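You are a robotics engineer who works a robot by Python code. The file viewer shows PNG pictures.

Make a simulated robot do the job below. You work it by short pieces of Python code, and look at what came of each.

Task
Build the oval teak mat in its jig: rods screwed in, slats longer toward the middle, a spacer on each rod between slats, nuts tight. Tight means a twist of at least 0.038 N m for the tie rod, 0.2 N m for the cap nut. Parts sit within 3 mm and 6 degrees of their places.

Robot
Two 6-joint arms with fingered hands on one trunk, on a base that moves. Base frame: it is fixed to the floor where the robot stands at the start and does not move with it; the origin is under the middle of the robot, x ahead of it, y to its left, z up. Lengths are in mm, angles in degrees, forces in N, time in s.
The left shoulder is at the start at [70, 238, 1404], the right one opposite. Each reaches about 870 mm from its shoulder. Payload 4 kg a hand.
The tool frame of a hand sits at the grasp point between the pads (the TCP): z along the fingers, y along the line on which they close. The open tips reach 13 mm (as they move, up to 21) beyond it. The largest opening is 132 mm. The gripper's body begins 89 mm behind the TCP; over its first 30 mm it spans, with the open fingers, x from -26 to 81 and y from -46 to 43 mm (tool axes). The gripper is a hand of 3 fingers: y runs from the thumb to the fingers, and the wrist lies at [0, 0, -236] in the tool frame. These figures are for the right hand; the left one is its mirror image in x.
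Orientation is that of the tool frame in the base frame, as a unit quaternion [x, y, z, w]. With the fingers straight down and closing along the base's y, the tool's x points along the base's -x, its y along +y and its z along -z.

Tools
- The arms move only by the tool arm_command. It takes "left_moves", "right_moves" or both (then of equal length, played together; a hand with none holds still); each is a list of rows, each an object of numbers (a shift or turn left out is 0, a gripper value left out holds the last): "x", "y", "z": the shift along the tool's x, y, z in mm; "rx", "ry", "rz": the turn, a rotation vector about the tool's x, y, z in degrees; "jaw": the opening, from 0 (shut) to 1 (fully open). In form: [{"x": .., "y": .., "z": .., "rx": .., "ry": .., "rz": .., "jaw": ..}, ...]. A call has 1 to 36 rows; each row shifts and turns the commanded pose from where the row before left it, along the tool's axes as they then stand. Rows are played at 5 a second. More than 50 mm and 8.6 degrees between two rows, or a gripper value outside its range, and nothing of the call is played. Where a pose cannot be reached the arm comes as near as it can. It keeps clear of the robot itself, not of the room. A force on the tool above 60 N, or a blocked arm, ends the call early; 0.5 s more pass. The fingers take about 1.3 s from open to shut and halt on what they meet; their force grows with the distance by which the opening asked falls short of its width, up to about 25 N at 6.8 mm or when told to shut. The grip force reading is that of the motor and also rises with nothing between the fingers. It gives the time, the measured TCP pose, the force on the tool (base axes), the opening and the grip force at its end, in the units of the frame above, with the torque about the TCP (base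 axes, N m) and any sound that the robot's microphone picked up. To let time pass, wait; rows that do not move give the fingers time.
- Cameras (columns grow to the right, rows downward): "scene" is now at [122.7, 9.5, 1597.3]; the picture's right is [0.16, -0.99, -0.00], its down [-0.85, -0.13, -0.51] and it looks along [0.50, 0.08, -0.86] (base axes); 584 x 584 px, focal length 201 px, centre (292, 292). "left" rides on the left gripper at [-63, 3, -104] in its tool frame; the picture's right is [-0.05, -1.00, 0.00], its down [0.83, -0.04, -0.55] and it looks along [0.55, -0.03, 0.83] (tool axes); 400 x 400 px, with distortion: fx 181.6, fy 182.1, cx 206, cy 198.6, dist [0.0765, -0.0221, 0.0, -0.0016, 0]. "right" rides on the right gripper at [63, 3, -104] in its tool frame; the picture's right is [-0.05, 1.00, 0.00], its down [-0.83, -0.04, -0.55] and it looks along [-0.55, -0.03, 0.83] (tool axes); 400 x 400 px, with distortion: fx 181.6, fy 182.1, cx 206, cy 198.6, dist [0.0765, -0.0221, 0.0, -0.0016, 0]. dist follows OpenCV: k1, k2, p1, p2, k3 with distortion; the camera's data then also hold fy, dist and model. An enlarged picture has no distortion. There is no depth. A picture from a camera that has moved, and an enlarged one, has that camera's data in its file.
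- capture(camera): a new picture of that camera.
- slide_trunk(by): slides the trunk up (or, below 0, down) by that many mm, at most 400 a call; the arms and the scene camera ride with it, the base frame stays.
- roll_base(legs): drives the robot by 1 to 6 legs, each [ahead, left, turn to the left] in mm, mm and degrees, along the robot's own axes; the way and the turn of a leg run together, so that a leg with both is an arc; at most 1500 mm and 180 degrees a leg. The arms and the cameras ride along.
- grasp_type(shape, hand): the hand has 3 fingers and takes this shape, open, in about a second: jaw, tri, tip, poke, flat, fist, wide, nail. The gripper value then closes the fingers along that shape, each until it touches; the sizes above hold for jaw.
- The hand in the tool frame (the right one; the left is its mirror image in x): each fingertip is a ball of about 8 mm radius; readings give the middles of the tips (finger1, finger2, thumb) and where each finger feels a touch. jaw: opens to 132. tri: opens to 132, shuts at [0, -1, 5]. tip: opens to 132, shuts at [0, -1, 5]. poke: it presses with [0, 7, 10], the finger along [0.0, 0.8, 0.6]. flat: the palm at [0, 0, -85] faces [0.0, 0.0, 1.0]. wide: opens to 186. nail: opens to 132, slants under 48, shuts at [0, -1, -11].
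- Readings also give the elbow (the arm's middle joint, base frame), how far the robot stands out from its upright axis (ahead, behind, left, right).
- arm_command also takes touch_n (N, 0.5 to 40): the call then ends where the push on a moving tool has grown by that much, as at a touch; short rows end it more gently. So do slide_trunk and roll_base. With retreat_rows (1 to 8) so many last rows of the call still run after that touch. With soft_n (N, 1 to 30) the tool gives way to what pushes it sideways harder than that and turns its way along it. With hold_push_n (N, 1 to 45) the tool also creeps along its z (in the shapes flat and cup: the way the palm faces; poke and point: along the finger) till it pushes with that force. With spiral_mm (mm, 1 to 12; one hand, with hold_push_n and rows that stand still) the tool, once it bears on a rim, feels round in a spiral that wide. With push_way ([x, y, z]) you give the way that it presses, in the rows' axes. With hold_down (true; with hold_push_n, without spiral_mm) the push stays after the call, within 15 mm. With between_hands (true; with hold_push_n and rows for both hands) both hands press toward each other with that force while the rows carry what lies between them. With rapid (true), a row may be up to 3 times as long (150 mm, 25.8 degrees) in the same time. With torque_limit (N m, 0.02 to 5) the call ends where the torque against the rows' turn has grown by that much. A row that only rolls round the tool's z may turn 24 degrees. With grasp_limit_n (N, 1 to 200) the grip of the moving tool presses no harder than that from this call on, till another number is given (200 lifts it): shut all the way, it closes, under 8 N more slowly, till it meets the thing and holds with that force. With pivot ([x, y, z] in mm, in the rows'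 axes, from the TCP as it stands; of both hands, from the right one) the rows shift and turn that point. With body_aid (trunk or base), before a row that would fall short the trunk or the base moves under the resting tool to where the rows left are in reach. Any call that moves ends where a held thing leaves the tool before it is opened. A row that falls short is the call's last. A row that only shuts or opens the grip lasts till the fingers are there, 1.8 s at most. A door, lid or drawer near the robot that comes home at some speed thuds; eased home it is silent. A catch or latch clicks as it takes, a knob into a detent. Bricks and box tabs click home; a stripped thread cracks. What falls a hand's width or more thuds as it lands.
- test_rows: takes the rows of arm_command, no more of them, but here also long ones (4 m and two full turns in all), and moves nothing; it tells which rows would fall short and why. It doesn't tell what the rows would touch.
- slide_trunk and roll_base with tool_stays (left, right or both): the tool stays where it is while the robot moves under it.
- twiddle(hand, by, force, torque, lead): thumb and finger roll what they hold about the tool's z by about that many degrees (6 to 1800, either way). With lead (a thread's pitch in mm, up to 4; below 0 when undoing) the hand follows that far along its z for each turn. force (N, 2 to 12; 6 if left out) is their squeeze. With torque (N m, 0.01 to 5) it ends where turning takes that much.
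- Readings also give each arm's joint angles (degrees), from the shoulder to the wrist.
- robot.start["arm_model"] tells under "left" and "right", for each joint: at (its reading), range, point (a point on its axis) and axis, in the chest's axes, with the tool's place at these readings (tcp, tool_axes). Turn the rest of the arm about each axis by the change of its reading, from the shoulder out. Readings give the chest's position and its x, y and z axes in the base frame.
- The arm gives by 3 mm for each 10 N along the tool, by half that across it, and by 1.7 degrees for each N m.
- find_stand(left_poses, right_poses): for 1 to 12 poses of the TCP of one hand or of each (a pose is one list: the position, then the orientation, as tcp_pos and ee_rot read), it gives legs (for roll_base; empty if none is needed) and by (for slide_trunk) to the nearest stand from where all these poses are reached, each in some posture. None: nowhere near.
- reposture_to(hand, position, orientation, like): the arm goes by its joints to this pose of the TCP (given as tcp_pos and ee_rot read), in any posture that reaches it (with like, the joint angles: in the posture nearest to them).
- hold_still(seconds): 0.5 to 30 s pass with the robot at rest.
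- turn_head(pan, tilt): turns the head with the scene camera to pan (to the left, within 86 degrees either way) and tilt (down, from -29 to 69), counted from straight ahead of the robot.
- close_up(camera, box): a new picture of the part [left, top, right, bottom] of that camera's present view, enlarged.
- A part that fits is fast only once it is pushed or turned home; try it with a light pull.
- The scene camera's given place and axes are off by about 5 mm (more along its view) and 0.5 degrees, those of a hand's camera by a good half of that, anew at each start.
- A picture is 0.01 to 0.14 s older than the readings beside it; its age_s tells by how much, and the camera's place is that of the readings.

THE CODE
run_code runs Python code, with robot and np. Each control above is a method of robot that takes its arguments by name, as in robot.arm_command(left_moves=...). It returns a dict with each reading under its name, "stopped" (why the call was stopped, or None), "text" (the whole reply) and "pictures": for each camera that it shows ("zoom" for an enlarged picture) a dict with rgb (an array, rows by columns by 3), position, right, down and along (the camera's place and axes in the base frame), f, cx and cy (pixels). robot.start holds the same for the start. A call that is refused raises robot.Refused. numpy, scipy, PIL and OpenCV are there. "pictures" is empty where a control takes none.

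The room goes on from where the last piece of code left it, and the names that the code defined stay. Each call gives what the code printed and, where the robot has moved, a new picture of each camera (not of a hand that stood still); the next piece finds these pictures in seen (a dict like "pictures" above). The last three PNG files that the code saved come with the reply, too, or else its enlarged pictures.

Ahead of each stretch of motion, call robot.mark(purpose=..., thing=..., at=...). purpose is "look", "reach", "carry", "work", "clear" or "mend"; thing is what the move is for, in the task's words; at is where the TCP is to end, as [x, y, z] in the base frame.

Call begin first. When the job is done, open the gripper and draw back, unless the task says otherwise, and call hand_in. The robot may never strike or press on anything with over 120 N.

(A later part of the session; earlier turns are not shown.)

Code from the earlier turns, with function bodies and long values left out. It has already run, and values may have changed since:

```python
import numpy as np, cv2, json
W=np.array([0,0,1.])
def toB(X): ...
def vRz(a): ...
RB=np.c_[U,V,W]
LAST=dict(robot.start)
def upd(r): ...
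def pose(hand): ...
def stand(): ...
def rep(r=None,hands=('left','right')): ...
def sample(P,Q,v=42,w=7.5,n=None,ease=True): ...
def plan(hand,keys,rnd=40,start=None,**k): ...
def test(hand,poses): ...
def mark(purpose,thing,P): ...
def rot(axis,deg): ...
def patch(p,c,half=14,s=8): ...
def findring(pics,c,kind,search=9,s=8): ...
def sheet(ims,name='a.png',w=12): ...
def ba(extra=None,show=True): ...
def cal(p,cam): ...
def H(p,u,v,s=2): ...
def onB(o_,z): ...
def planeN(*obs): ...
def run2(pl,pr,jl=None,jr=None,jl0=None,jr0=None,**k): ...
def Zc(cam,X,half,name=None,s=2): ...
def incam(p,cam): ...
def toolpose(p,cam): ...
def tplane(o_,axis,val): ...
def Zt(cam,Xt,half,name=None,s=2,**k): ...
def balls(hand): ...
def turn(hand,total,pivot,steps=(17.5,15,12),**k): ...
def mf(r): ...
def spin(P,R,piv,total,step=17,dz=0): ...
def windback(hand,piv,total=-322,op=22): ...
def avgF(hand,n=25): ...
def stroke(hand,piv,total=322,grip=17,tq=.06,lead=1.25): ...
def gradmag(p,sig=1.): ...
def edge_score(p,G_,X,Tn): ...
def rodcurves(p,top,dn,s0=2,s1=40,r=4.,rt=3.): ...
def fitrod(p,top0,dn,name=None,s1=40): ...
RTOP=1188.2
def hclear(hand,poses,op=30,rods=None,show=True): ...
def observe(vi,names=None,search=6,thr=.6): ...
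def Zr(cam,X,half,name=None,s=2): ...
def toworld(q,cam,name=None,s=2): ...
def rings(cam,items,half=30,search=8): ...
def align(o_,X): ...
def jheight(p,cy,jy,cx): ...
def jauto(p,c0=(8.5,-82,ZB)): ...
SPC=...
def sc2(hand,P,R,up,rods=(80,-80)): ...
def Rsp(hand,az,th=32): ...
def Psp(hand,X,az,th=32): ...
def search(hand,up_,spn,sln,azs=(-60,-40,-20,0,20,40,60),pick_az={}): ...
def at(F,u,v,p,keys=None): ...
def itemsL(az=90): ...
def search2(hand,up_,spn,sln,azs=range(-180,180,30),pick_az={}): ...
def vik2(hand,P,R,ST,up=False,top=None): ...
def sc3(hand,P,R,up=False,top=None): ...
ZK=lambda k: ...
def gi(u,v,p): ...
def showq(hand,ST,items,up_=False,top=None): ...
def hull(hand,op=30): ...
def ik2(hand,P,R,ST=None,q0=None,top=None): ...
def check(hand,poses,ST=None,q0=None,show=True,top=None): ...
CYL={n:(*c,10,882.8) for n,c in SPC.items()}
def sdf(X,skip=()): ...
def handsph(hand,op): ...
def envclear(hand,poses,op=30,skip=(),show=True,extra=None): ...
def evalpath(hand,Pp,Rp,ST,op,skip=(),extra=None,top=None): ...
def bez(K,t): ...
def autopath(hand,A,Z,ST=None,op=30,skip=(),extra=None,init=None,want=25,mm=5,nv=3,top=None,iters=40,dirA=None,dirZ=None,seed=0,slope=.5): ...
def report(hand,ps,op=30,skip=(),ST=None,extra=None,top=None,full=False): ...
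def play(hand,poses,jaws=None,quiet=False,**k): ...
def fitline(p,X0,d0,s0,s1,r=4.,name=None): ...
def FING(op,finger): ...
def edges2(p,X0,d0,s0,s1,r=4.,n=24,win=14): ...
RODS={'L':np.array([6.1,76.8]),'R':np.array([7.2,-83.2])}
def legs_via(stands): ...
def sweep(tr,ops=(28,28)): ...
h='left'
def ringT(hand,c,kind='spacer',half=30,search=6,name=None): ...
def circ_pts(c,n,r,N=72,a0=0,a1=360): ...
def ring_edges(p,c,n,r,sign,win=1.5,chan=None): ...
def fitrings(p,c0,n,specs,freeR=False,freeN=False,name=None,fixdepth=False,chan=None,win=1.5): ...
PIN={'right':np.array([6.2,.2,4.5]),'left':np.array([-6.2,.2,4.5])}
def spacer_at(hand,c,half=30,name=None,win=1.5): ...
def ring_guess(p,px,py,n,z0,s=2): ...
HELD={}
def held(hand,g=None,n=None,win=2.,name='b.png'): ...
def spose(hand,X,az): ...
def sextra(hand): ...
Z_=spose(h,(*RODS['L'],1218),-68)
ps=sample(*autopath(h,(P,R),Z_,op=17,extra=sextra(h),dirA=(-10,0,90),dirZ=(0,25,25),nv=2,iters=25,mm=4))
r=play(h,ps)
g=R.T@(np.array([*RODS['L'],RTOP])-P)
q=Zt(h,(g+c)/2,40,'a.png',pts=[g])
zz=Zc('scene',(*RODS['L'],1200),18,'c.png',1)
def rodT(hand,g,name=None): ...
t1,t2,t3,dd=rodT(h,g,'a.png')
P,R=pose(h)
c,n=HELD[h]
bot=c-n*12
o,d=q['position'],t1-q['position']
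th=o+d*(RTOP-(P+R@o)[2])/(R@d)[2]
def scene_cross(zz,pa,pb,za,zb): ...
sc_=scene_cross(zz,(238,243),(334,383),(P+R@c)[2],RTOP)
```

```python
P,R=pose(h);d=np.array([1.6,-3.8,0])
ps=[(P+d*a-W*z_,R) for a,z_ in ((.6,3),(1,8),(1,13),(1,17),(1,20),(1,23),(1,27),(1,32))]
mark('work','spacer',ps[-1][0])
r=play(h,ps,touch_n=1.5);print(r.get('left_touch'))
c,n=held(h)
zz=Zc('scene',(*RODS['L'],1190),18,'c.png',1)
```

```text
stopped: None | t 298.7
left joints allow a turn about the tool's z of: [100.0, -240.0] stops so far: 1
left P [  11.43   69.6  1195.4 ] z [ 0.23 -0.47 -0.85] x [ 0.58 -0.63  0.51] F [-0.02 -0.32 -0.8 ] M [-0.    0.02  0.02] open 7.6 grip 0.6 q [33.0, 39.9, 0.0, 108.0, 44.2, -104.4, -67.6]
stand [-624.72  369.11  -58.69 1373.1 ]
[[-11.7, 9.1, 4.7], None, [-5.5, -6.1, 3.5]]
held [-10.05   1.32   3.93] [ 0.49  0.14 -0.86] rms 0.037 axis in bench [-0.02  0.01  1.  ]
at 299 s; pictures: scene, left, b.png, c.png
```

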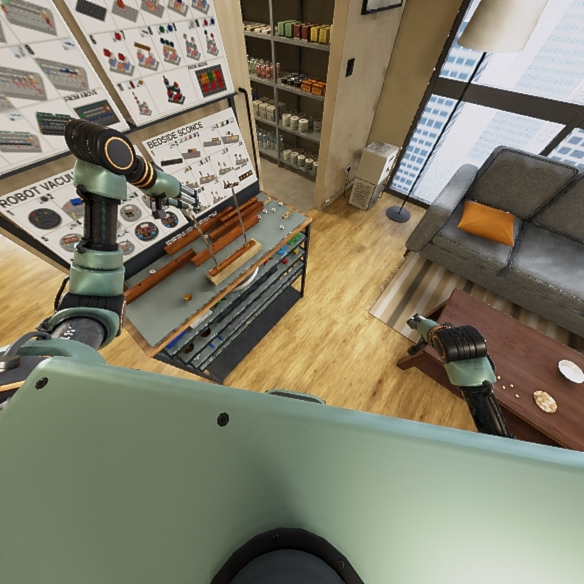

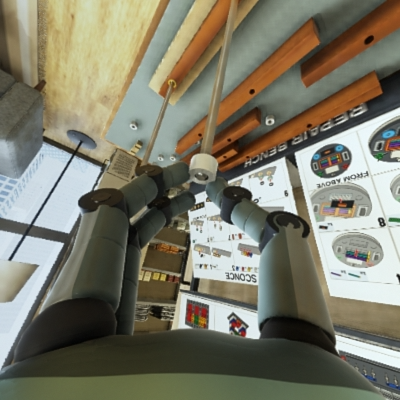

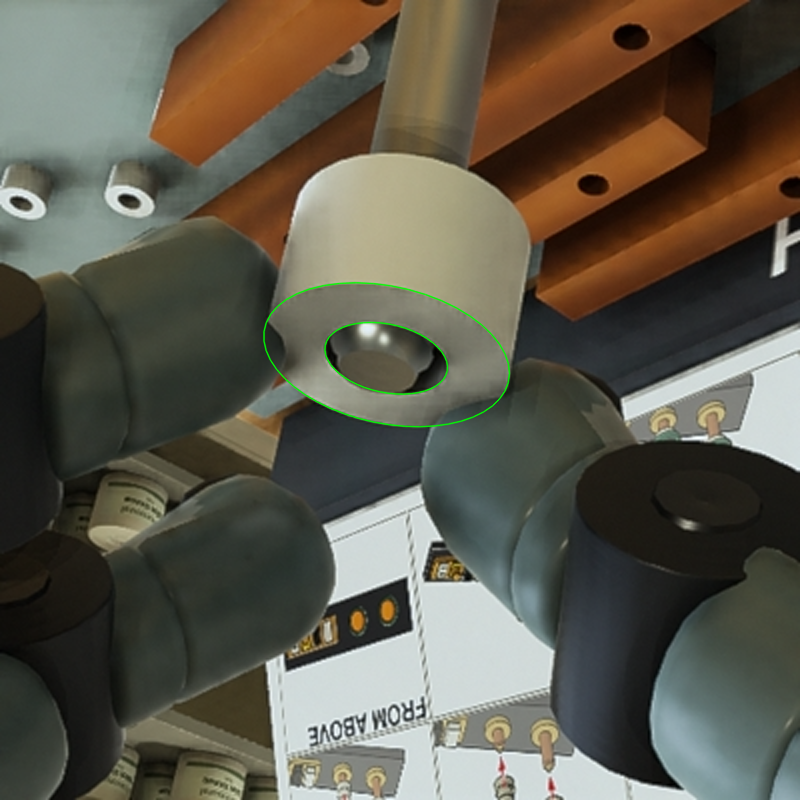

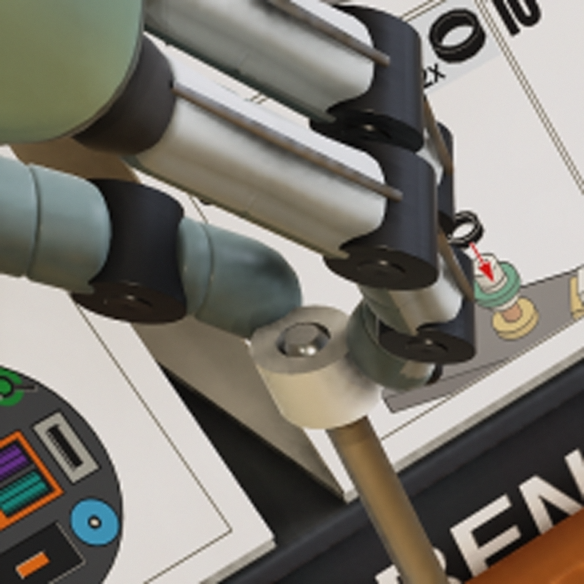

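```python
P,R=pose(h);X=P+R@HELD[h][0];print(X)
Pe=P+np.array([1.0,.8,929.5-X[2]])
ps=plan(h,[(Pe,R)],v=24);report(h,ps,8);print(envclear(h,ps,17,skip=(),show=False))
C_,r_=handsph(h,12);print((sdf(Pe+C_@R.T)['rodL']-r_).round())
mark('carry','spacer',Pe)
r=play(h,ps);print(r.get('left_touch'))
c,n=held(h)
zz=Zc('scene',(*RODS['L'],930),18,'c.png',1)
```

```text
[   5.47   73.31 1187.1 ]
13 rows; margin 12.2 (row 0), arm 104, hand -0 (row 12), jump 3 end q [ 10.  29.   0.  92.  31. -70. -81.]
[('rodL', (4.4, 20, 12)), ('base', (6.9, 20, 12)), ('jig', (22.5, 20, 12)), ('A', (78.0, 29, 12))]
[ 84. 102.  79.  16.  26.  27.  44.  56.  68.   9.  21.  13.  13.  13.  15.  17.  21.  26.  22.  20.   2.   6.  10.  14.  20.  27.  34.  33.  35.   6.   6.   8.  10.  19.  29.  39.  39.  39.]
stopped: None | t 301.8
left joints allow a turn about the tool's z of: [90.0, -250.0] stops so far: 1
left P [ 14.85  70.07 937.4 ] z [ 0.23 -0.47 -0.85] x [ 0.58 -0.63  0.51] F [-1.72 -1.9   0.4 ] M [0.02 0.01 0.01] open 9.2 grip 0.7 q [9.4, 29.1, 0.0, 92.1, 31.4, -69.5, -80.0]
stand [-624.72  369.11  -58.69 1374.7 ]
[[-11.9, 9.8, 4.5], None, None]
held [-10.46   2.6    3.05] [ 0.53  0.12 -0.84] rms 0.046 axis in bench [ 0.02 -0.01  1.  ]
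at 302 s; pictures: scene, left, b.png, c.png
```

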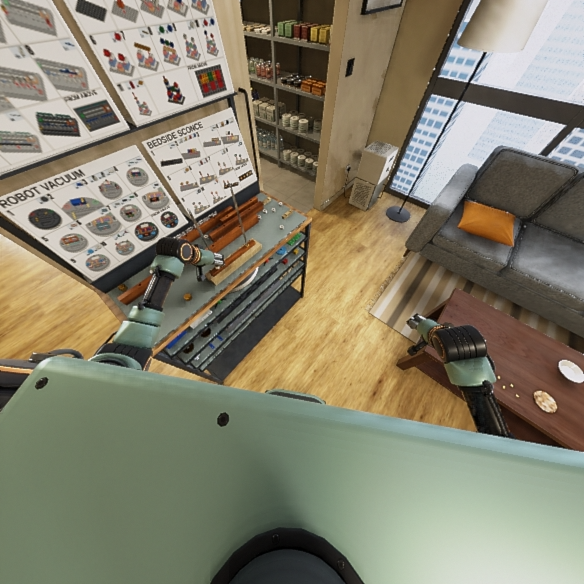

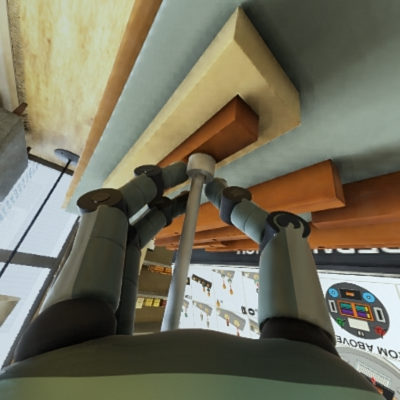

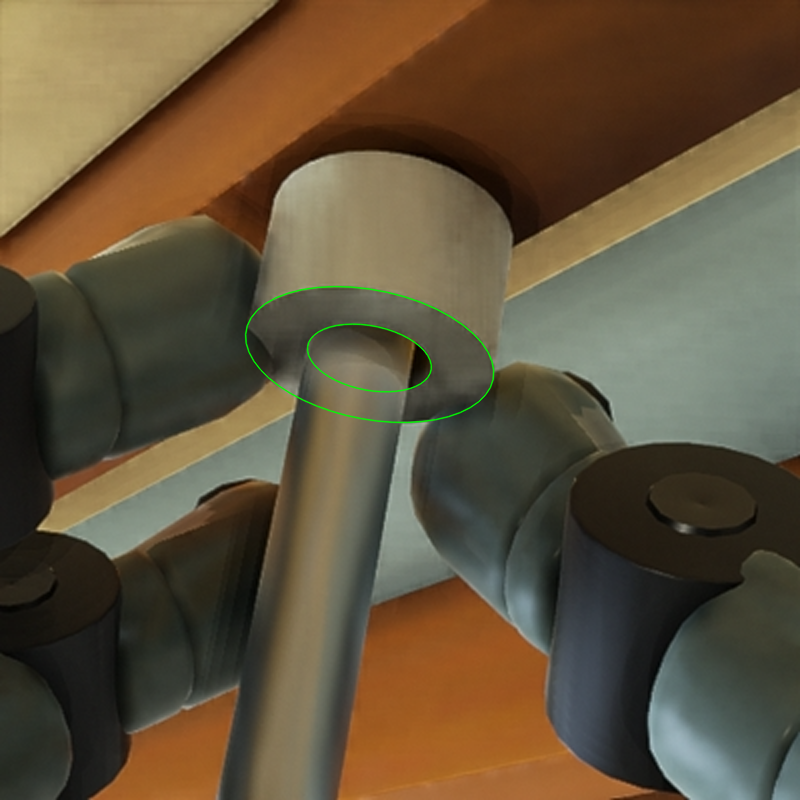

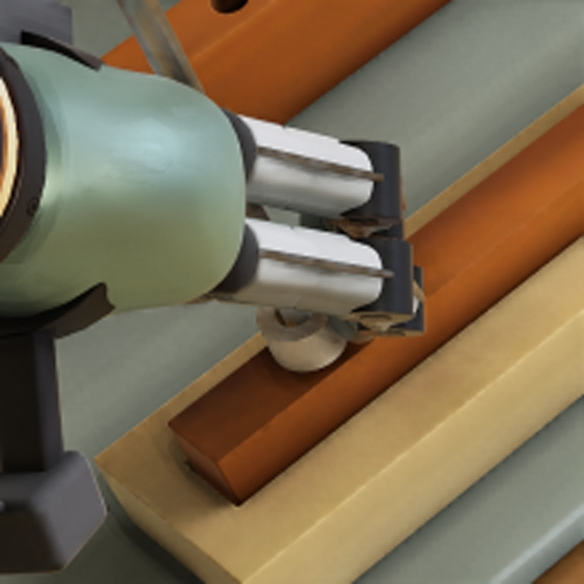

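```python
def Rpk(hand,az):
    d=np.array([np.cos(np.radians(az)),np.sin(np.radians(az)),0]);return rot(d,2. if hand=='left' else -2.)@Rsp(hand,az)
def pickpose(hand,top,az,dz=0):
    R=Rpk(hand,az);d=np.array([np.cos(np.radians(az)),np.sin(np.radians(az)),0]);e=np.cross(W,d)*(-1 if hand=='left' else 1)
    return np.array(top,float)-2.0*d-.8*e+W*(.9+dz)-R@PIN[hand],R
def backdir(R):
    b=np.cross(W,R[:,1]);b/=np.linalg.norm(b);return b*-np.sign(b@R[:,2])
CYL['spL']=(*RODS['L'],9.6,926.8)
for a in range(-40,1,5):
    Pq,Rq=pickpose(h,(*SPC['s8'],882.8),a);print(a,envclear(h,[(Pq,Rq)],28,skip=('s8',),show=False)[:3],ik2(h,Pq,Rq)[1].round())
```

```text
-40 [('E', (1.7, 25, 0)), ('s10', (36.4, 34, 0)), ('strip', (36.7, 29, 0))] 17.0
-35 [('E', (3.3, 25, 0)), ('s10', (34.1, 34, 0)), ('strip', (38.6, 29, 0))] 17.0
-30 [('E', (5.4, 25, 0)), ('s10', (32.3, 34, 0)), ('strip', (40.6, 29, 0))] 17.0
-25 [('E', (7.8, 25, 0)), ('s10', (31.0, 34, 0)), ('strip', (40.2, 11, 0))] 18.0
-20 [('E', (10.5, 25, 0)), ('s10', (30.2, 34, 0)), ('strip', (38.4, 11, 0))] 18.0
-15 [('E', (13.5, 25, 0)), ('s10', (30.1, 34, 0)), ('strip', (36.8, 11, 0))] 19.0
-10 [('E', (11.4, 35, 0)), ('s10', (30.4, 34, 0)), ('strip', (35.2, 11, 0))] 20.0
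-5 [('E', (7.9, 35, 0)), ('s10', (31.4, 34, 0)), ('strip', (33.8, 11, 0))] 19.0
0 [('E', (4.9, 35, 0)), ('s10', (32.4, 33, 0)), ('strip', (32.5, 11, 0))] 18.0
at 302 s; pictures: none, as the robot has not moved
```

```python
def release_to(hand,Zp,op=33,dirZ=(0,0,70),nv=2,iters=25,endop=28,**k):
    P,R=pose(hand);b=backdir(R);k1=P+b*16+W*3
    path=sample(*autopath(hand,(k1,R),Zp,op=op,dirA=b*55+W*35,dirZ=dirZ,nv=nv,iters=iters,**k))
    ps=[(P,R),(k1,R)]+path;report(hand,ps[1:],op,full=True);return ps
Z_=pickpose(h,(*SPC['s8'],882.8),-15,27)
ps=release_to(h,Z_);test(h,ps)
```

```text
[[  5  83 940   7  30  95  32 -69 -79  25 120  10]
 [ -9  93 949   4  31 100  31 -72 -76  24 133  15]
 [-38 112 959   0  30 109  25 -77 -69  25 161  33]
 [-20 133 959  -2  34 110  24 -77 -61  23 166  32]
 [ 14 151 959  -2  39 106  26 -74 -56  21 163  29]
 [ 50 168 959  -1  43 102  29 -72 -52  18 161  43]
 [ 85 184 959   0  46  97  31 -69 -50  17 163  58]
 [120 201 959   2  48  91  33 -67 -49  16 169  44]
 [156 217 958   5  49  85  34 -65 -49  15 178  32]
 [190 235 956   9  50  77  34 -63 -49  15 189  30]
 [221 253 948  14  48  69  32 -61 -48  16 199  31]
 [233 261 931  16  46  64  28 -59 -44  17 183  32]
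 [234 262 918  17  44  61  26 -57 -42  18 170  23]]
13 rows; margin 15.2 (row 9), arm 120, hand 10 (row 0), jump 9 end q [ 17.  44.   0.  61.  26. -57. -42.]
every row is in reach
left fingertips at the last pose, as now bent (base frame): [[573.0, 293.0, 909.0], [589.0, 307.0, 921.0], [571.0, 322.0, 914.0]]
at 302 s; pictures: scene
```

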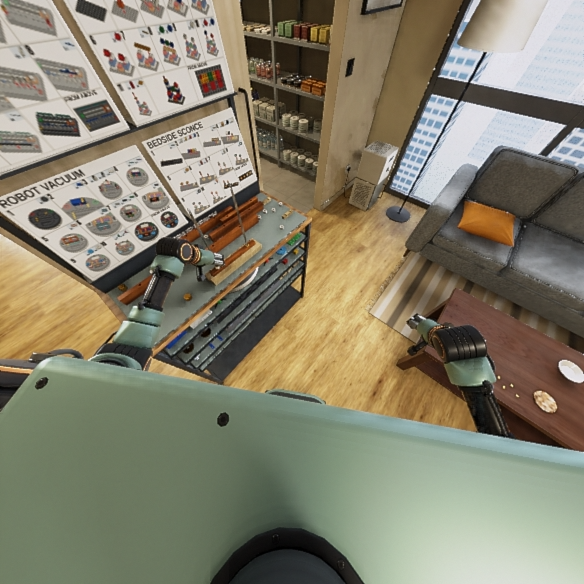

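```python
def release_to(hand,Zp,op=33,dirZ=(0,0,70),nv=2,iters=25,back=30,full=True,**k):
    P,R=pose(hand);b=backdir(R);k1=P+b*16+W*3
    path=sample(*autopath(hand,(k1,R),Zp,op=op,dirA=b*back+W*25,dirZ=dirZ,nv=nv,iters=iters,**k))
    ps=[(P,R),(k1,R)]+path;report(hand,ps[1:],op,full=full);return ps
ps=release_to(h,Z_,slope=.3,want=22)
mark('clear','spacer',ps[3][0])
r=play(h,ps,{0:33,7:28})
print(spacer_at(h,(*SPC['s8'],882.8),name='a.png'))
zz=Zc('scene',(*RODS['L'],930),18,'c.png',1)
```

```text
[[  5  83 940   7  30  95  32 -69 -79  25 120  10]
 [-10  92 949   4  32 101  32 -70 -76  24 137  16]
 [-19 121 954  -2  35 108  28 -71 -65  23 166  26]
 [ 11 148 954  -4  41 106  30 -68 -58  19 173  28]
 [ 45 170 955  -5  46 103  33 -65 -53  17 178  42]
 [ 80 191 956  -4  50  99  35 -63 -50  15 182  57]
 [116 209 957  -3  52  93  37 -61 -48  14 188  45]
 [153 227 957   1  53  87  38 -60 -48  13 195  31]
 [190 244 955   6  52  79  37 -60 -48  14 202  28]
 [221 257 946  12  49  70  33 -60 -47  15 196  29]
 [233 262 930  15  46  64  28 -58 -44  17 181  31]
 [234 262 918  17  44  61  26 -57 -42  18 170  23]]
12 rows; margin 13.5 (row 7), arm 120, hand 10 (row 0), jump 11 end q [ 17.  44.   0.  61.  26. -57. -42.]
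stopped: None | t 306.0
left joints allow a turn about the tool's z of: [130.0, -210.0] stops so far: 1
left P [234.56 261.53 919.  ] z [ 0.52 -0.11 -0.85] x [0.86 0.09 0.51] F [-0.19  0.61 -0.4 ] M [-0.   -0.01  0.  ] open 28.0 grip 0.1 q [15.3, 45.3, 0.0, 63.3, 26.3, -58.4, -41.1]
stand [-624.72  369.11  -58.69 1374.1 ]
(array([233.55, 260.57, 881.89]), 0.020366059882137577)
at 306 s; pictures: scene, left, a.png, c.png
```

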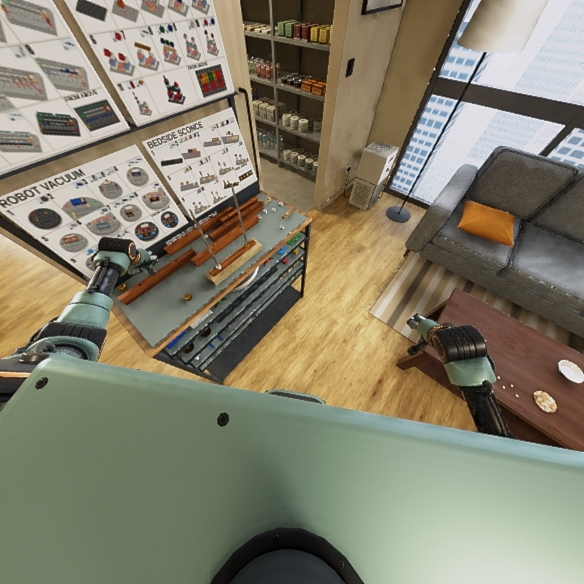

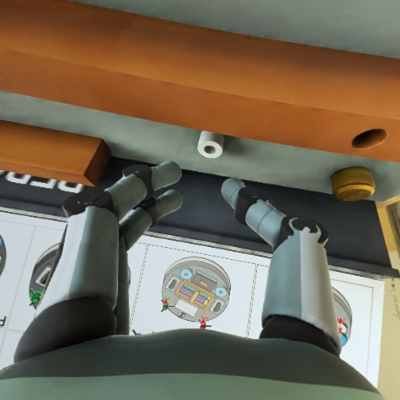

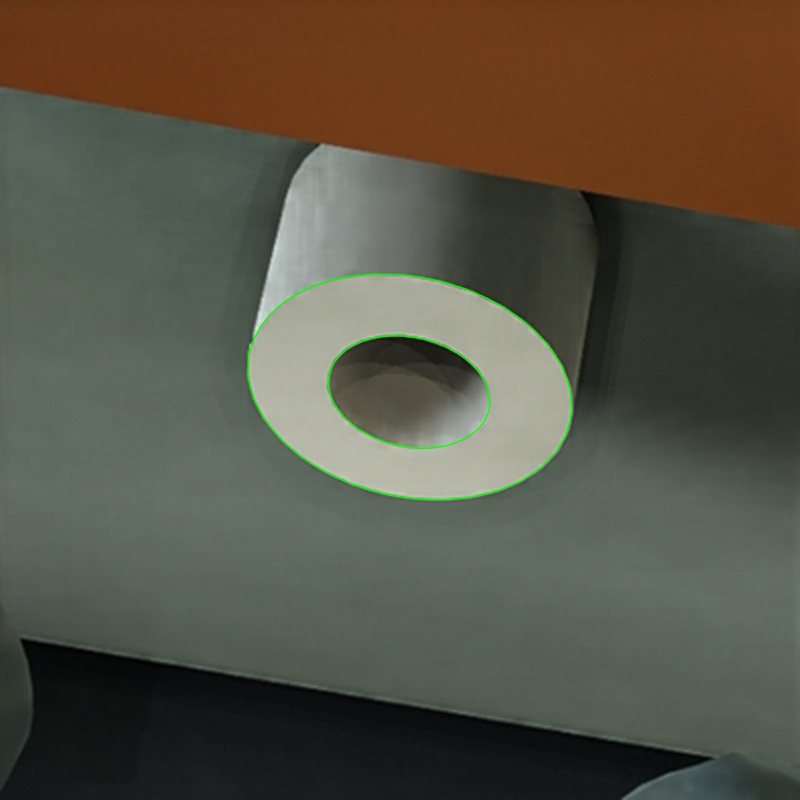

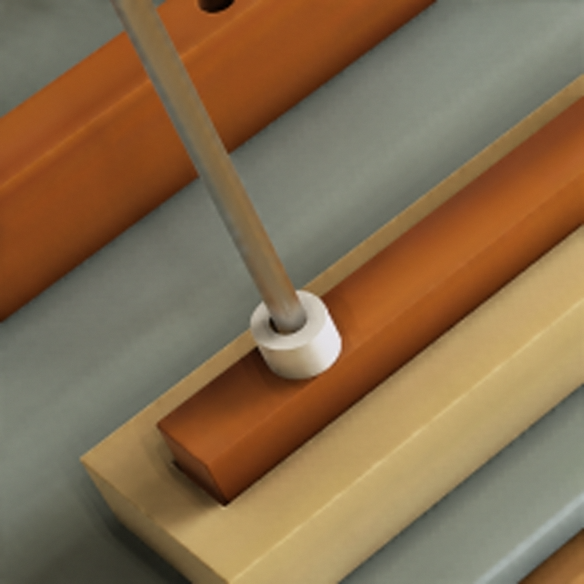

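```python
def pick(hand,c,az,jaw=9,lim=6,lift=(3,10),touch=None):
    P,R=pose(hand);Pg,Rg=pickpose(hand,c,az);Pg=Pg+Rg@PIN[hand]-R@PIN[hand];d=Pg-P;print('shift',d)
    mark('reach','spacer',Pg)
    ps=[(P+np.r_[d[:2]*min(1,1.6*t),d[2]*t],R) for t in (.25,.58,.82,.95,1)]
    r=play(hand,ps,quiet=True,**({} if touch is None else dict(touch_n=touch)));print('down',r['stopped'],pose(hand)[0]-Pg,RB.T@np.array(r[hand+'_force']),r.get(hand+'_touch'))
    r=robot.arm_command(**{hand+'_moves':[{'jaw':jaw/132}]},grasp_limit_n=lim);upd(r);print('shut',r[hand+'_opening'],r[hand+'_grasp_force'],r.get(hand+'_touch'),RB.T@np.array(r[hand+'_force']))
    return r
c,e=spacer_at(h,(*SPC['s8'],882.8));r=pick(h,c,-15)
q=Zt(h,PIN[h],45,'a.png',spheres=balls(h));print(LAST['left_fingertips'])
```

```text
shift [  0.28   1.55 -29.27]
down None [0.44 0.53 0.47] [ 2.06 -0.5   3.1 ] [None, None, [-4.9, -25.2, 14.0]]
shut 18.5 5.8 [[-14.7, 14.6, 12.1], None, [-4.5, -6.6, 2.0]] [ 1.28 -1.37  1.5 ]
[[-11.7, 16.4, 4.5], [11.3, 13.0, 3.7], [-0.2, -13.5, 1.6]]
at 308 s; pictures: scene, left, a.png
```

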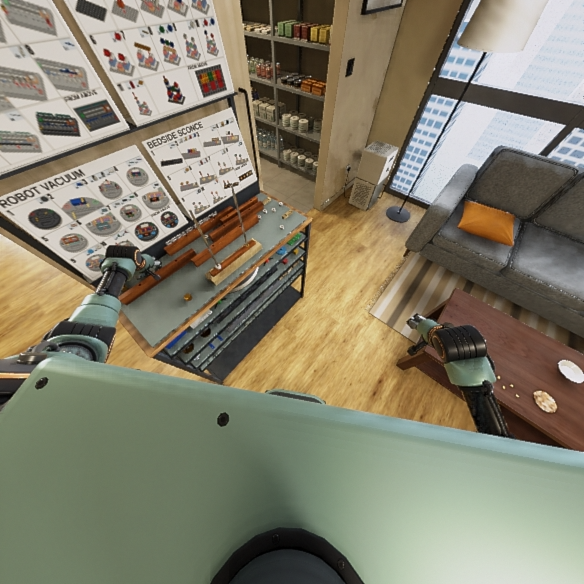

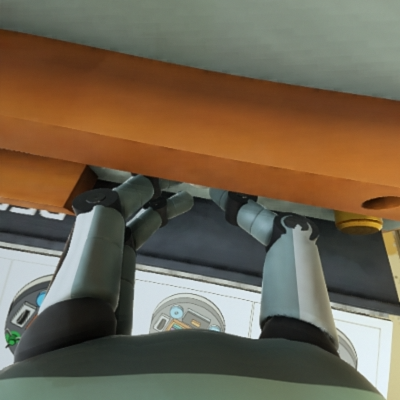

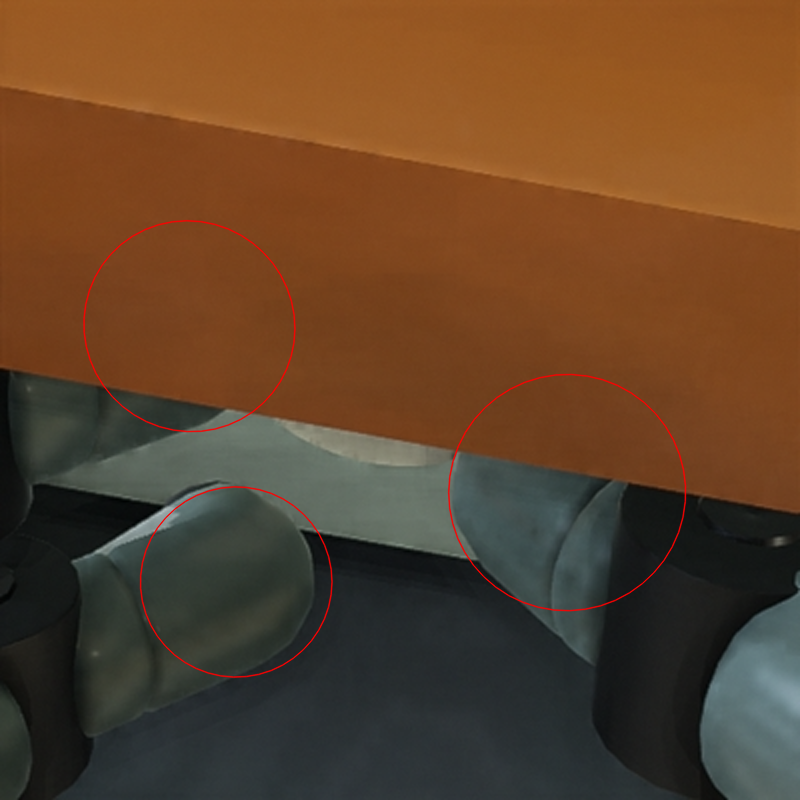

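```python
P,R=pose(h);mark('carry','spacer',(7,-83,1218))
r=play(h,[(P+W*z_,R) for z_ in (3,10,22)]);print(r.get('left_touch'),LAST['left_fingertips'])
def held0(hand,name='b.png'):
    """first fit of the held spacer: coarse search, then refine"""
    q=Zt(hand,PIN[hand],45);P,R=pose(hand);n=R.T@W;G_=gradmag(q,1.5);w=PIN[hand]-q['position'];w/=np.linalg.norm(w);a=np.cross(w,n);a/=np.linalg.norm(a);b=np.cross(w,a)
    def sc(c):
        X1,N1=circ_pts(c,n,9.6,48);X2,N2=circ_pts(c,n,4.8,36);return edge_score(q,G_,np.vstack([X1,X2]),np.cross(n,np.vstack([N1,N2])))
    _,x,y,z_=max((sc(PIN[hand]+x*a+y*b+z_*w),x,y,z_) for x in np.arange(-4,4.1,.5) for y in np.arange(-5,5.1,.5) for z_ in (-3,1))
    return held(hand,PIN[hand]+x*a+y*b+z_*w,n,1.2,name)
c,n=held0(h)
```

```text
stopped: None | t 309.6
left joints allow a turn about the tool's z of: [130.0, -210.0] stops so far: 1
left P [235.41 263.13 909.3 ] z [ 0.52 -0.11 -0.85] x [0.85 0.08 0.51] F [ 0.3  0.2 -1.1] M [ 0.01 -0.   -0.01] open 14.9 grip 3.7 q [15.3, 44.8, 0.0, 61.8, 26.1, -57.0, -41.7]
stand [-624.72  369.11  -58.69 1374.1 ]
[[-8.7, 9.2, 6.2], None, [-4.1, -8.4, 3.9]] [[-12.4, 15.7, 4.7], [11.3, 13.0, 3.7], [0.0, -14.6, 3.4]]
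held [-5.29  1.64  6.41] [ 0.51  0.14 -0.85] rms 0.043 axis in bench [ 0. -0.  1.]
at 310 s; pictures: scene, left, b.png
```

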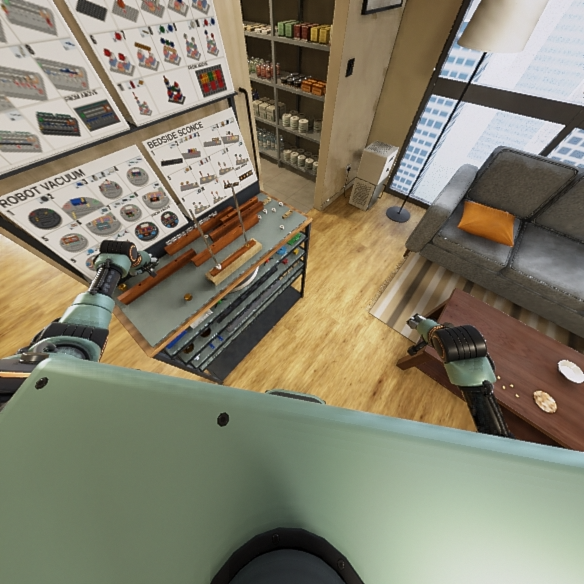

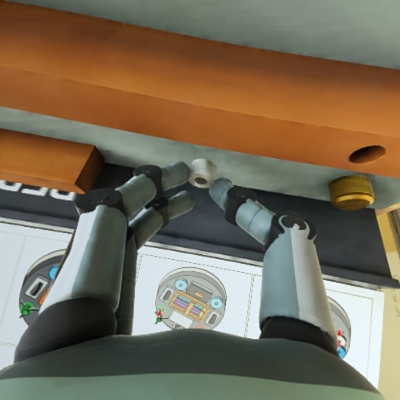

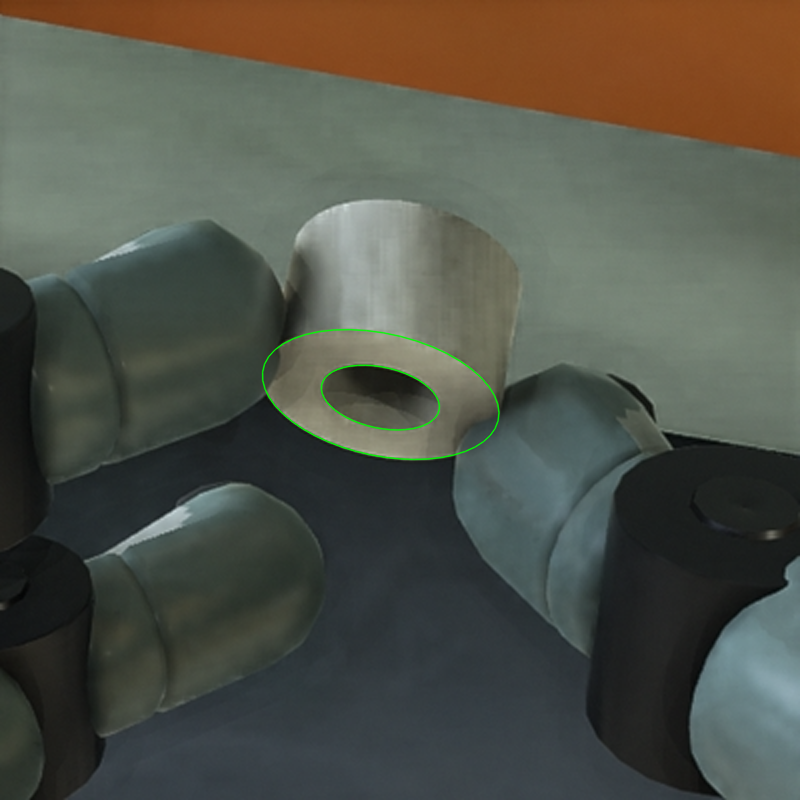

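```python
del CYL['s8']
def plan_to_rod(hand,nm,az,zb,dirA=(0,0,70),dirZ=(0,0,30),**k):
    P,R=pose(hand);Z_=spose(hand,(*RODS[nm],1218),az)
    dn=[spose(hand,(*RODS[nm],z_),az) for z_ in np.linspace(1190,zb,6)];report(hand,dn,17,skip=('rod'+nm,'spL','spR','base'))
    ps=sample(*autopath(hand,(P,R),Z_,op=17,extra=sextra(hand),dirA=dirA,dirZ=dirZ,nv=2,iters=25,mm=5,**k))
    report(hand,ps,17,extra=sextra(hand),full=True);test(hand,ps);return ps
ps=plan_to_rod(h,'R',-35,929,init=[[0,0,60],[0,0,80]])
```

```text
6 rows; margin 13.2 (row 0), arm 89, hand 22 (row 5), jump 9 end q [ 37.   2.   0.  59. -13. -67. -47.]
[[ 233  259  929   17   46   62   29  -60  -44   17  183   32]
 [ 224  241  964   18   47   68   31  -66  -44   16  187   42]
 [ 211  219  995   20   48   72   32  -72  -43   16  170   63]
 [ 198  195 1025   22   47   76   31  -77  -43   17  153   90]
 [ 184  171 1055   26   45   80   30  -82  -44   17  139  113]
 [ 169  147 1083   29   43   83   28  -88  -44   19  129   88]
 [ 154  122 1111   33   39   85   25  -92  -46   20  123   63]
 [ 137   96 1138   37   35   86   21  -97  -47   18  123   36]
 [ 119   70 1162   42   31   87   16 -101  -49   14  128   24]
 [  99   42 1185   46   25   87   11 -104  -52   11  131   40]
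 [  79   14 1205   49   20   86    6 -106  -54    9  139   66]
 [  57  -16 1220   53   14   84    0 -107  -55    8  145   52]
 [  34  -48 1231   56    8   81   -6 -107  -56    8  157   33]
 [  16  -72 1233   57    4   78  -11 -105  -56   10  168   20]
 [   9  -81 1226   57    2   77  -12 -104  -56   11  171   12]]
15 rows; margin 8.1 (row 11), arm 123, hand 12 (row 14), jump 6 end q [  57.    2.    0.   77.  -12. -104.  -56.]
every row is in reach
left fingertips at the last pose, as now bent (base frame): [[482.0, -109.0, 1217.0], [502.0, -103.0, 1230.0], [491.0, -77.0, 1220.0]]
at 310 s; pictures: scene
```

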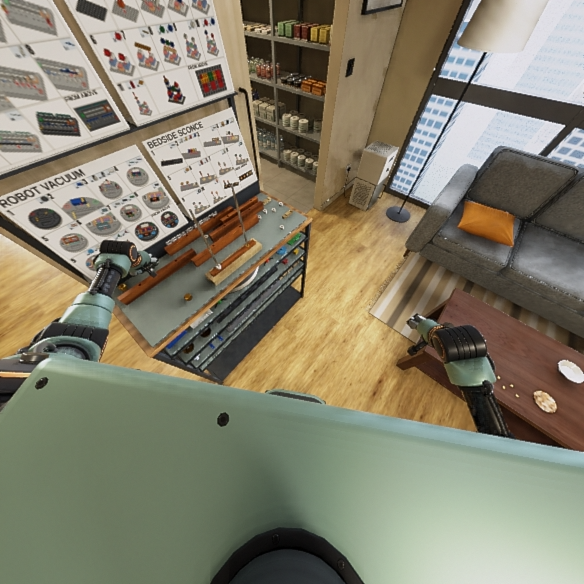

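```python
ps=plan_to_rod(h,'R',-35,929,init=[[0,0,90],[0,0,90]],want=42,slope=.35)
def measure_rod(hand,nm,scene=True):
    c,n=held(hand,name=None);P,R=pose(hand);g=R.T@(np.array([*RODS[nm],RTOP])-P)
    t1,t2,t3,dd=rodT(hand,g,'a.png');bot=c-n*12
    for t_ in (t1,t2,t3): print(' rod',P+R@t_,'offset',R@(t_-bot))
    o=incam({'position':0},hand)['position'];d=t1-o;th=o+d*(RTOP-(P+R@o)[2])/(R@d)[2];print(' by height',P+R@th,R@(th-bot))
    if scene: globals()['zz']=Zc('scene',(*RODS[nm],1200),18,'c.png',1)
    return R@((t1*2+t3+th)/4-bot)
```

```text
6 rows; margin 13.2 (row 0), arm 89, hand 22 (row 5), jump 9 end q [ 37.   2.   0.  59. -13. -67. -47.]
[[ 234  260  930   18   45   62   28  -60  -44   17  184   33]
 [ 229  245  968   20   47   66   30  -67  -45   16  188   49]
 [ 221  225 1004   23   48   70   31  -74  -45   16  173   69]
 [ 211  203 1037   26   47   73   30  -80  -45   17  159   90]
 [ 200  179 1069   31   45   75   28  -86  -46   18  148  112]
 [ 187  153 1100   35   42   77   25  -91  -47   19  140   97]
 [ 171  127 1128   39   38   79   22  -96  -49   19  136   71]
 [ 154   99 1153   44   34   80   18 -100  -50   15  135   50]
 [ 135   70 1176   47   29   80   13 -103  -52   12  134   42]
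 [ 113   41 1197   51   24   80    8 -105  -53   10  137   54]
 [  90   11 1213   54   19   80    3 -107  -55    8  139   76]
 [  64  -19 1226   56   13   79   -2 -107  -56    8  146   57]
 [  38  -50 1234   58    8   78   -7 -107  -56    8  157   36]
 [  17  -73 1234   58    3   77  -11 -106  -56    9  168   21]
 [   9  -81 1226   57    2   77  -12 -104  -56   11  171   12]]
15 rows; margin 7.6 (row 11), arm 134, hand 12 (row 14), jump 7 end q [  57.    2.    0.   77.  -12. -104.  -56.]
every row is in reach
left fingertips at the last pose, as now bent (base frame): [[482.0, -109.0, 1217.0], [502.0, -103.0, 1230.0], [490.0, -77.0, 1220.0]]
at 310 s; pictures: scene
```

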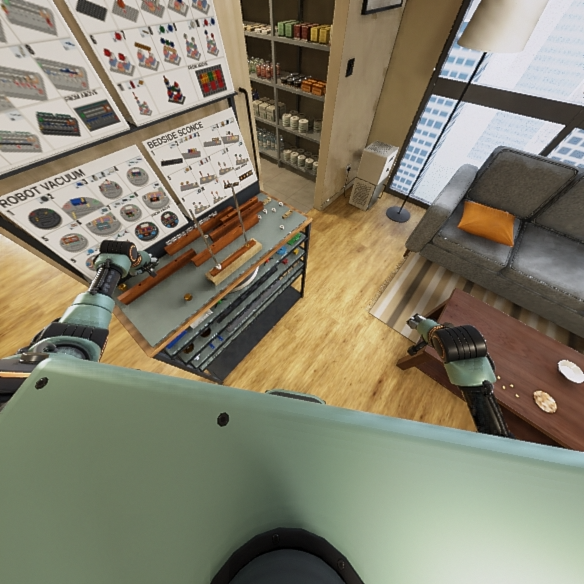

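```python
mark('carry','spacer',ps[-1][0]);r=play(h,ps);print(r.get('left_touch'))
off_=measure_rod(h,'R');print(off_)
```

```text
stopped: None | t 313.8
left joints allow a turn about the tool's z of: [110.0, -220.0] stops so far: 1
left P [   9.28  -80.85 1226.1 ] z [ 0.45 -0.28 -0.85] x [ 0.83 -0.21  0.52] F [ 0.37 -0.15  0.5 ] M [-0.   -0.03  0.01] open 14.9 grip 3.0 q [56.8, 1.9, 0.0, 78.6, -12.7, -105.4, -56.0]
stand [-624.72  369.11  -58.69 1375.1 ]
[[-7.6, 10.0, 6.3], None, [-4.1, -6.8, 4.5]]
held [-4.93  2.2   7.42] [ 0.49  0.18 -0.85] rms 0.052 axis in bench [-0.04 -0.03  1.  ]
 rod [   8.8   -85.49 1187.55] offset [  0.52  -1.88 -18.05]
 rod [   6.73  -84.56 1189.44] offset [ -1.54  -0.95 -16.16]
 rod [  10.08  -86.06 1186.38] offset [  1.81  -2.45 -19.22]
 by height [   8.09  -85.16 1188.2 ] [ -0.18  -1.55 -17.4 ]
[  0.67  -1.94 -18.18]
at 314 s; pictures: scene, left, a.png, c.png
```

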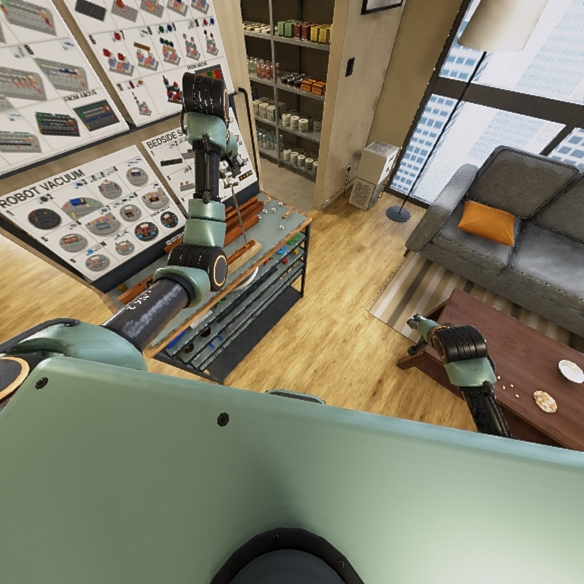

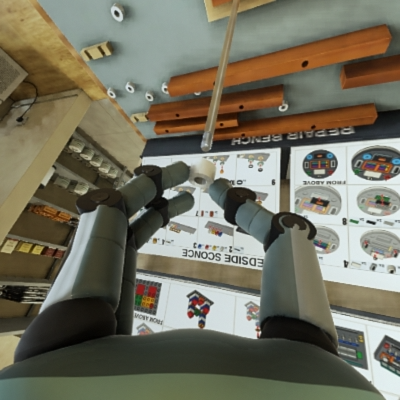

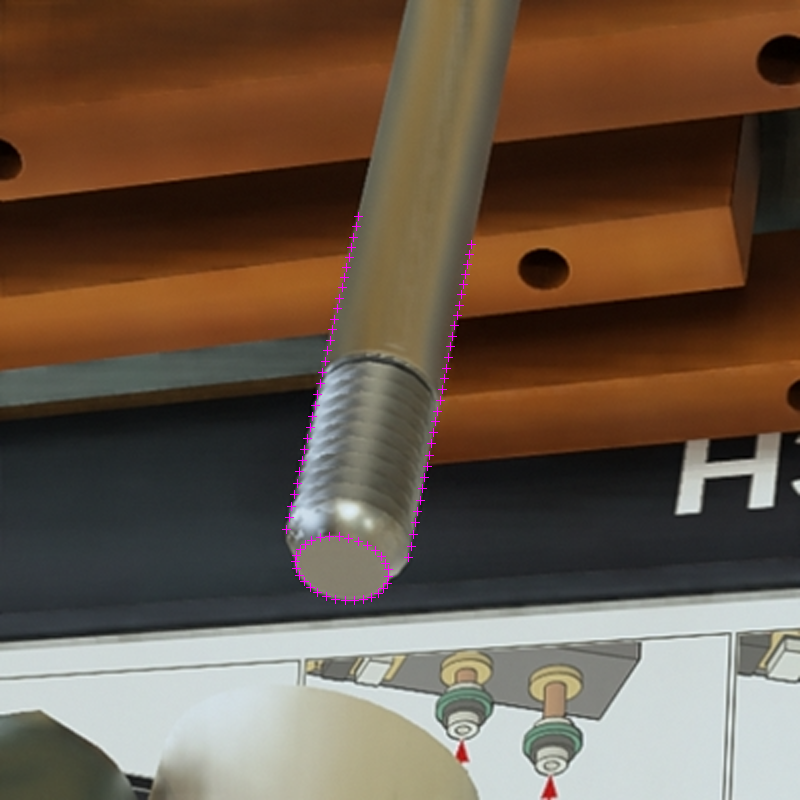

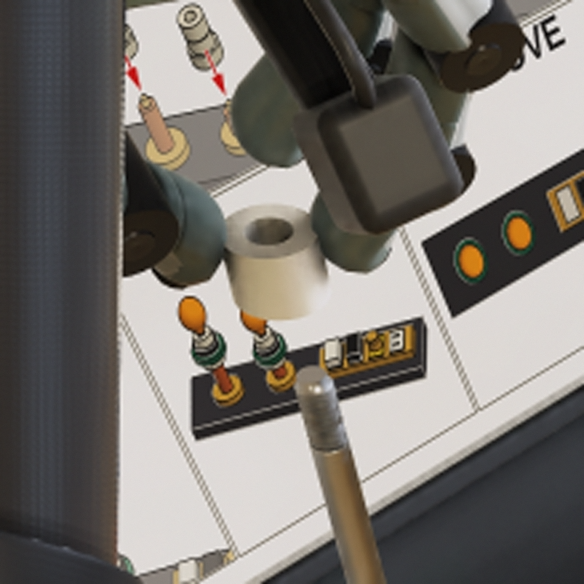

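```python
def thread_sp(hand,off_):
    P,R=pose(hand);d=np.r_[off_[:2],0];g=-off_[2]
    ps=[(P+d*a-W*z_,R) for a,z_ in ((.6,3),(1,g*.45),(1,g-5),(1,g-1.5),(1,g+1.5),(1,g+5),(1,g+9),(1,g+14))]
    mark('work','spacer',ps[-1][0])
    r=play(hand,ps,touch_n=1.5);print(r.get(hand+'_touch'));held(hand);return r
r=thread_sp(h,off_)
```

```text
stopped: None | t 315.8
left joints allow a turn about the tool's z of: [110.0, -220.0] stops so far: 1
left P [   8.57  -82.62 1194.3 ] z [ 0.45 -0.28 -0.85] x [ 0.83 -0.21  0.52] F [-0.24  0.2  -0.6 ] M [ 0.03 -0.01  0.03] open 14.9 grip 2.7 q [53.0, 1.7, 0.0, 79.1, -12.6, -102.2, -55.1]
stand [-624.72  369.11  -58.69 1375.1 ]
[[-8.0, 9.9, 6.1], None, [-4.2, -7.4, 4.3]]
held [-5.27  2.33  6.55] [ 0.44  0.16 -0.88] rms 0.037 axis in bench [-0.09  0.    1.  ]
at 316 s; pictures: scene, left, b.png
```

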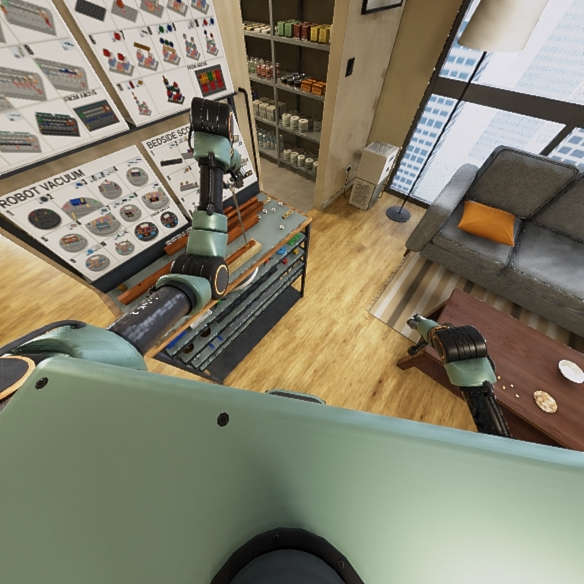

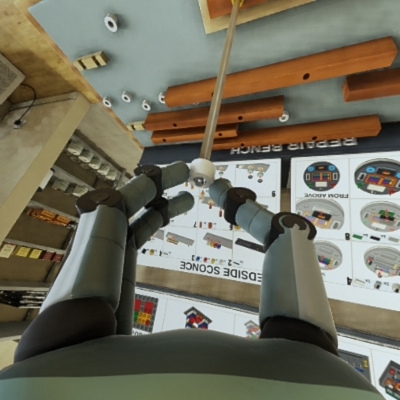

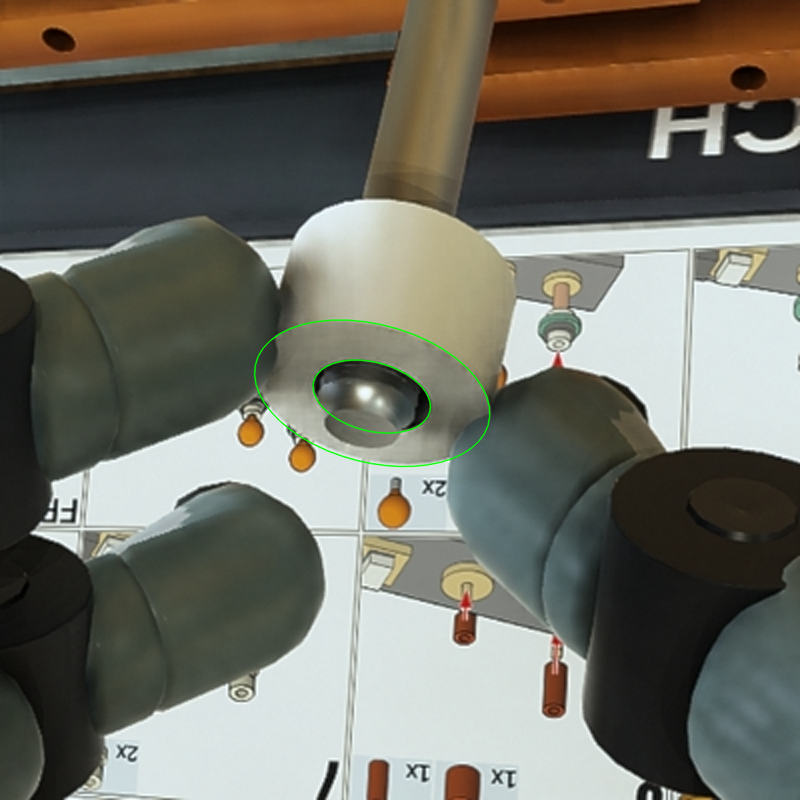

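```python
P,R=pose(h);X=P+R@HELD[h][0];print(X);Pe=P+np.array([0,0,929.5-X[2]])
S_=stand();S_[3]-=75
report(h,[(Pe+W*z_,R) for z_ in (180,120,60,0)],17,skip=('rodR','base'),ST=S_,full=True)
mark('carry','spacer',Pe)
r=robot.slide_trunk(by=-75);rep(r,(h,))
P1,R=pose(h)
ps=plan(h,[(np.r_[P1[:2],Pe[2]],R)],v=26)
r=play(h,ps);print(r.get('left_touch'))
zz=Zc('scene',(*RODS['R'],930),18,'c.png',1);q=Zt(h,PIN[h],45,'a.png')
```

```text
[   6.4   -85.53 1186.37]
[[   9  -83 1117   53    2   78  -13 -101  -55   14  120   87]
 [   9  -83 1057   47    2   77  -12  -94  -53   21   99   85]
 [   9  -83  997   42    2   74  -12  -87  -52   25   90   82]
 [   9  -83  937   38    2   69  -13  -78  -50   25   90   22]]
4 rows; margin 14.1 (row 0), arm 90, hand 22 (row 3), jump 8 end q [ 38.   2.   0.  69. -13. -78. -50.]
stopped: None | t 317.3
stops so far: 1
left P [   7.98  -83.03 1119.1 ] z [ 0.45 -0.28 -0.85] x [ 0.83 -0.21  0.52] F [ 0.04 -0.45 -0.3 ] M [-0.02 -0.    0.02] open 14.9 grip 3.2 q [53.1, 1.8, 0.0, 79.2, -12.6, -102.4, -55.2]
stand [-624.72  369.11  -58.69 1298.9 ]
stopped: None | t 319.5
left joints allow a turn about the tool's z of: [120.0, -220.0] stops so far: 1
left P [  8.15 -82.88 936.9 ] z [ 0.45 -0.28 -0.85] x [ 0.83 -0.21  0.52] F [ 1.99 -0.14 -0.5 ] M [ 0.   -0.02 -0.02] open 12.8 grip 2.6 q [37.9, 1.5, 0.0, 71.0, -12.7, -79.7, -49.6]
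stand [-624.72  369.11  -58.69 1298.9 ]
[[-8.8, 9.8, 6.2], None, [-4.6, -7.2, 3.9]]
at 320 s; pictures: scene, right, left, c.png, a.png
```

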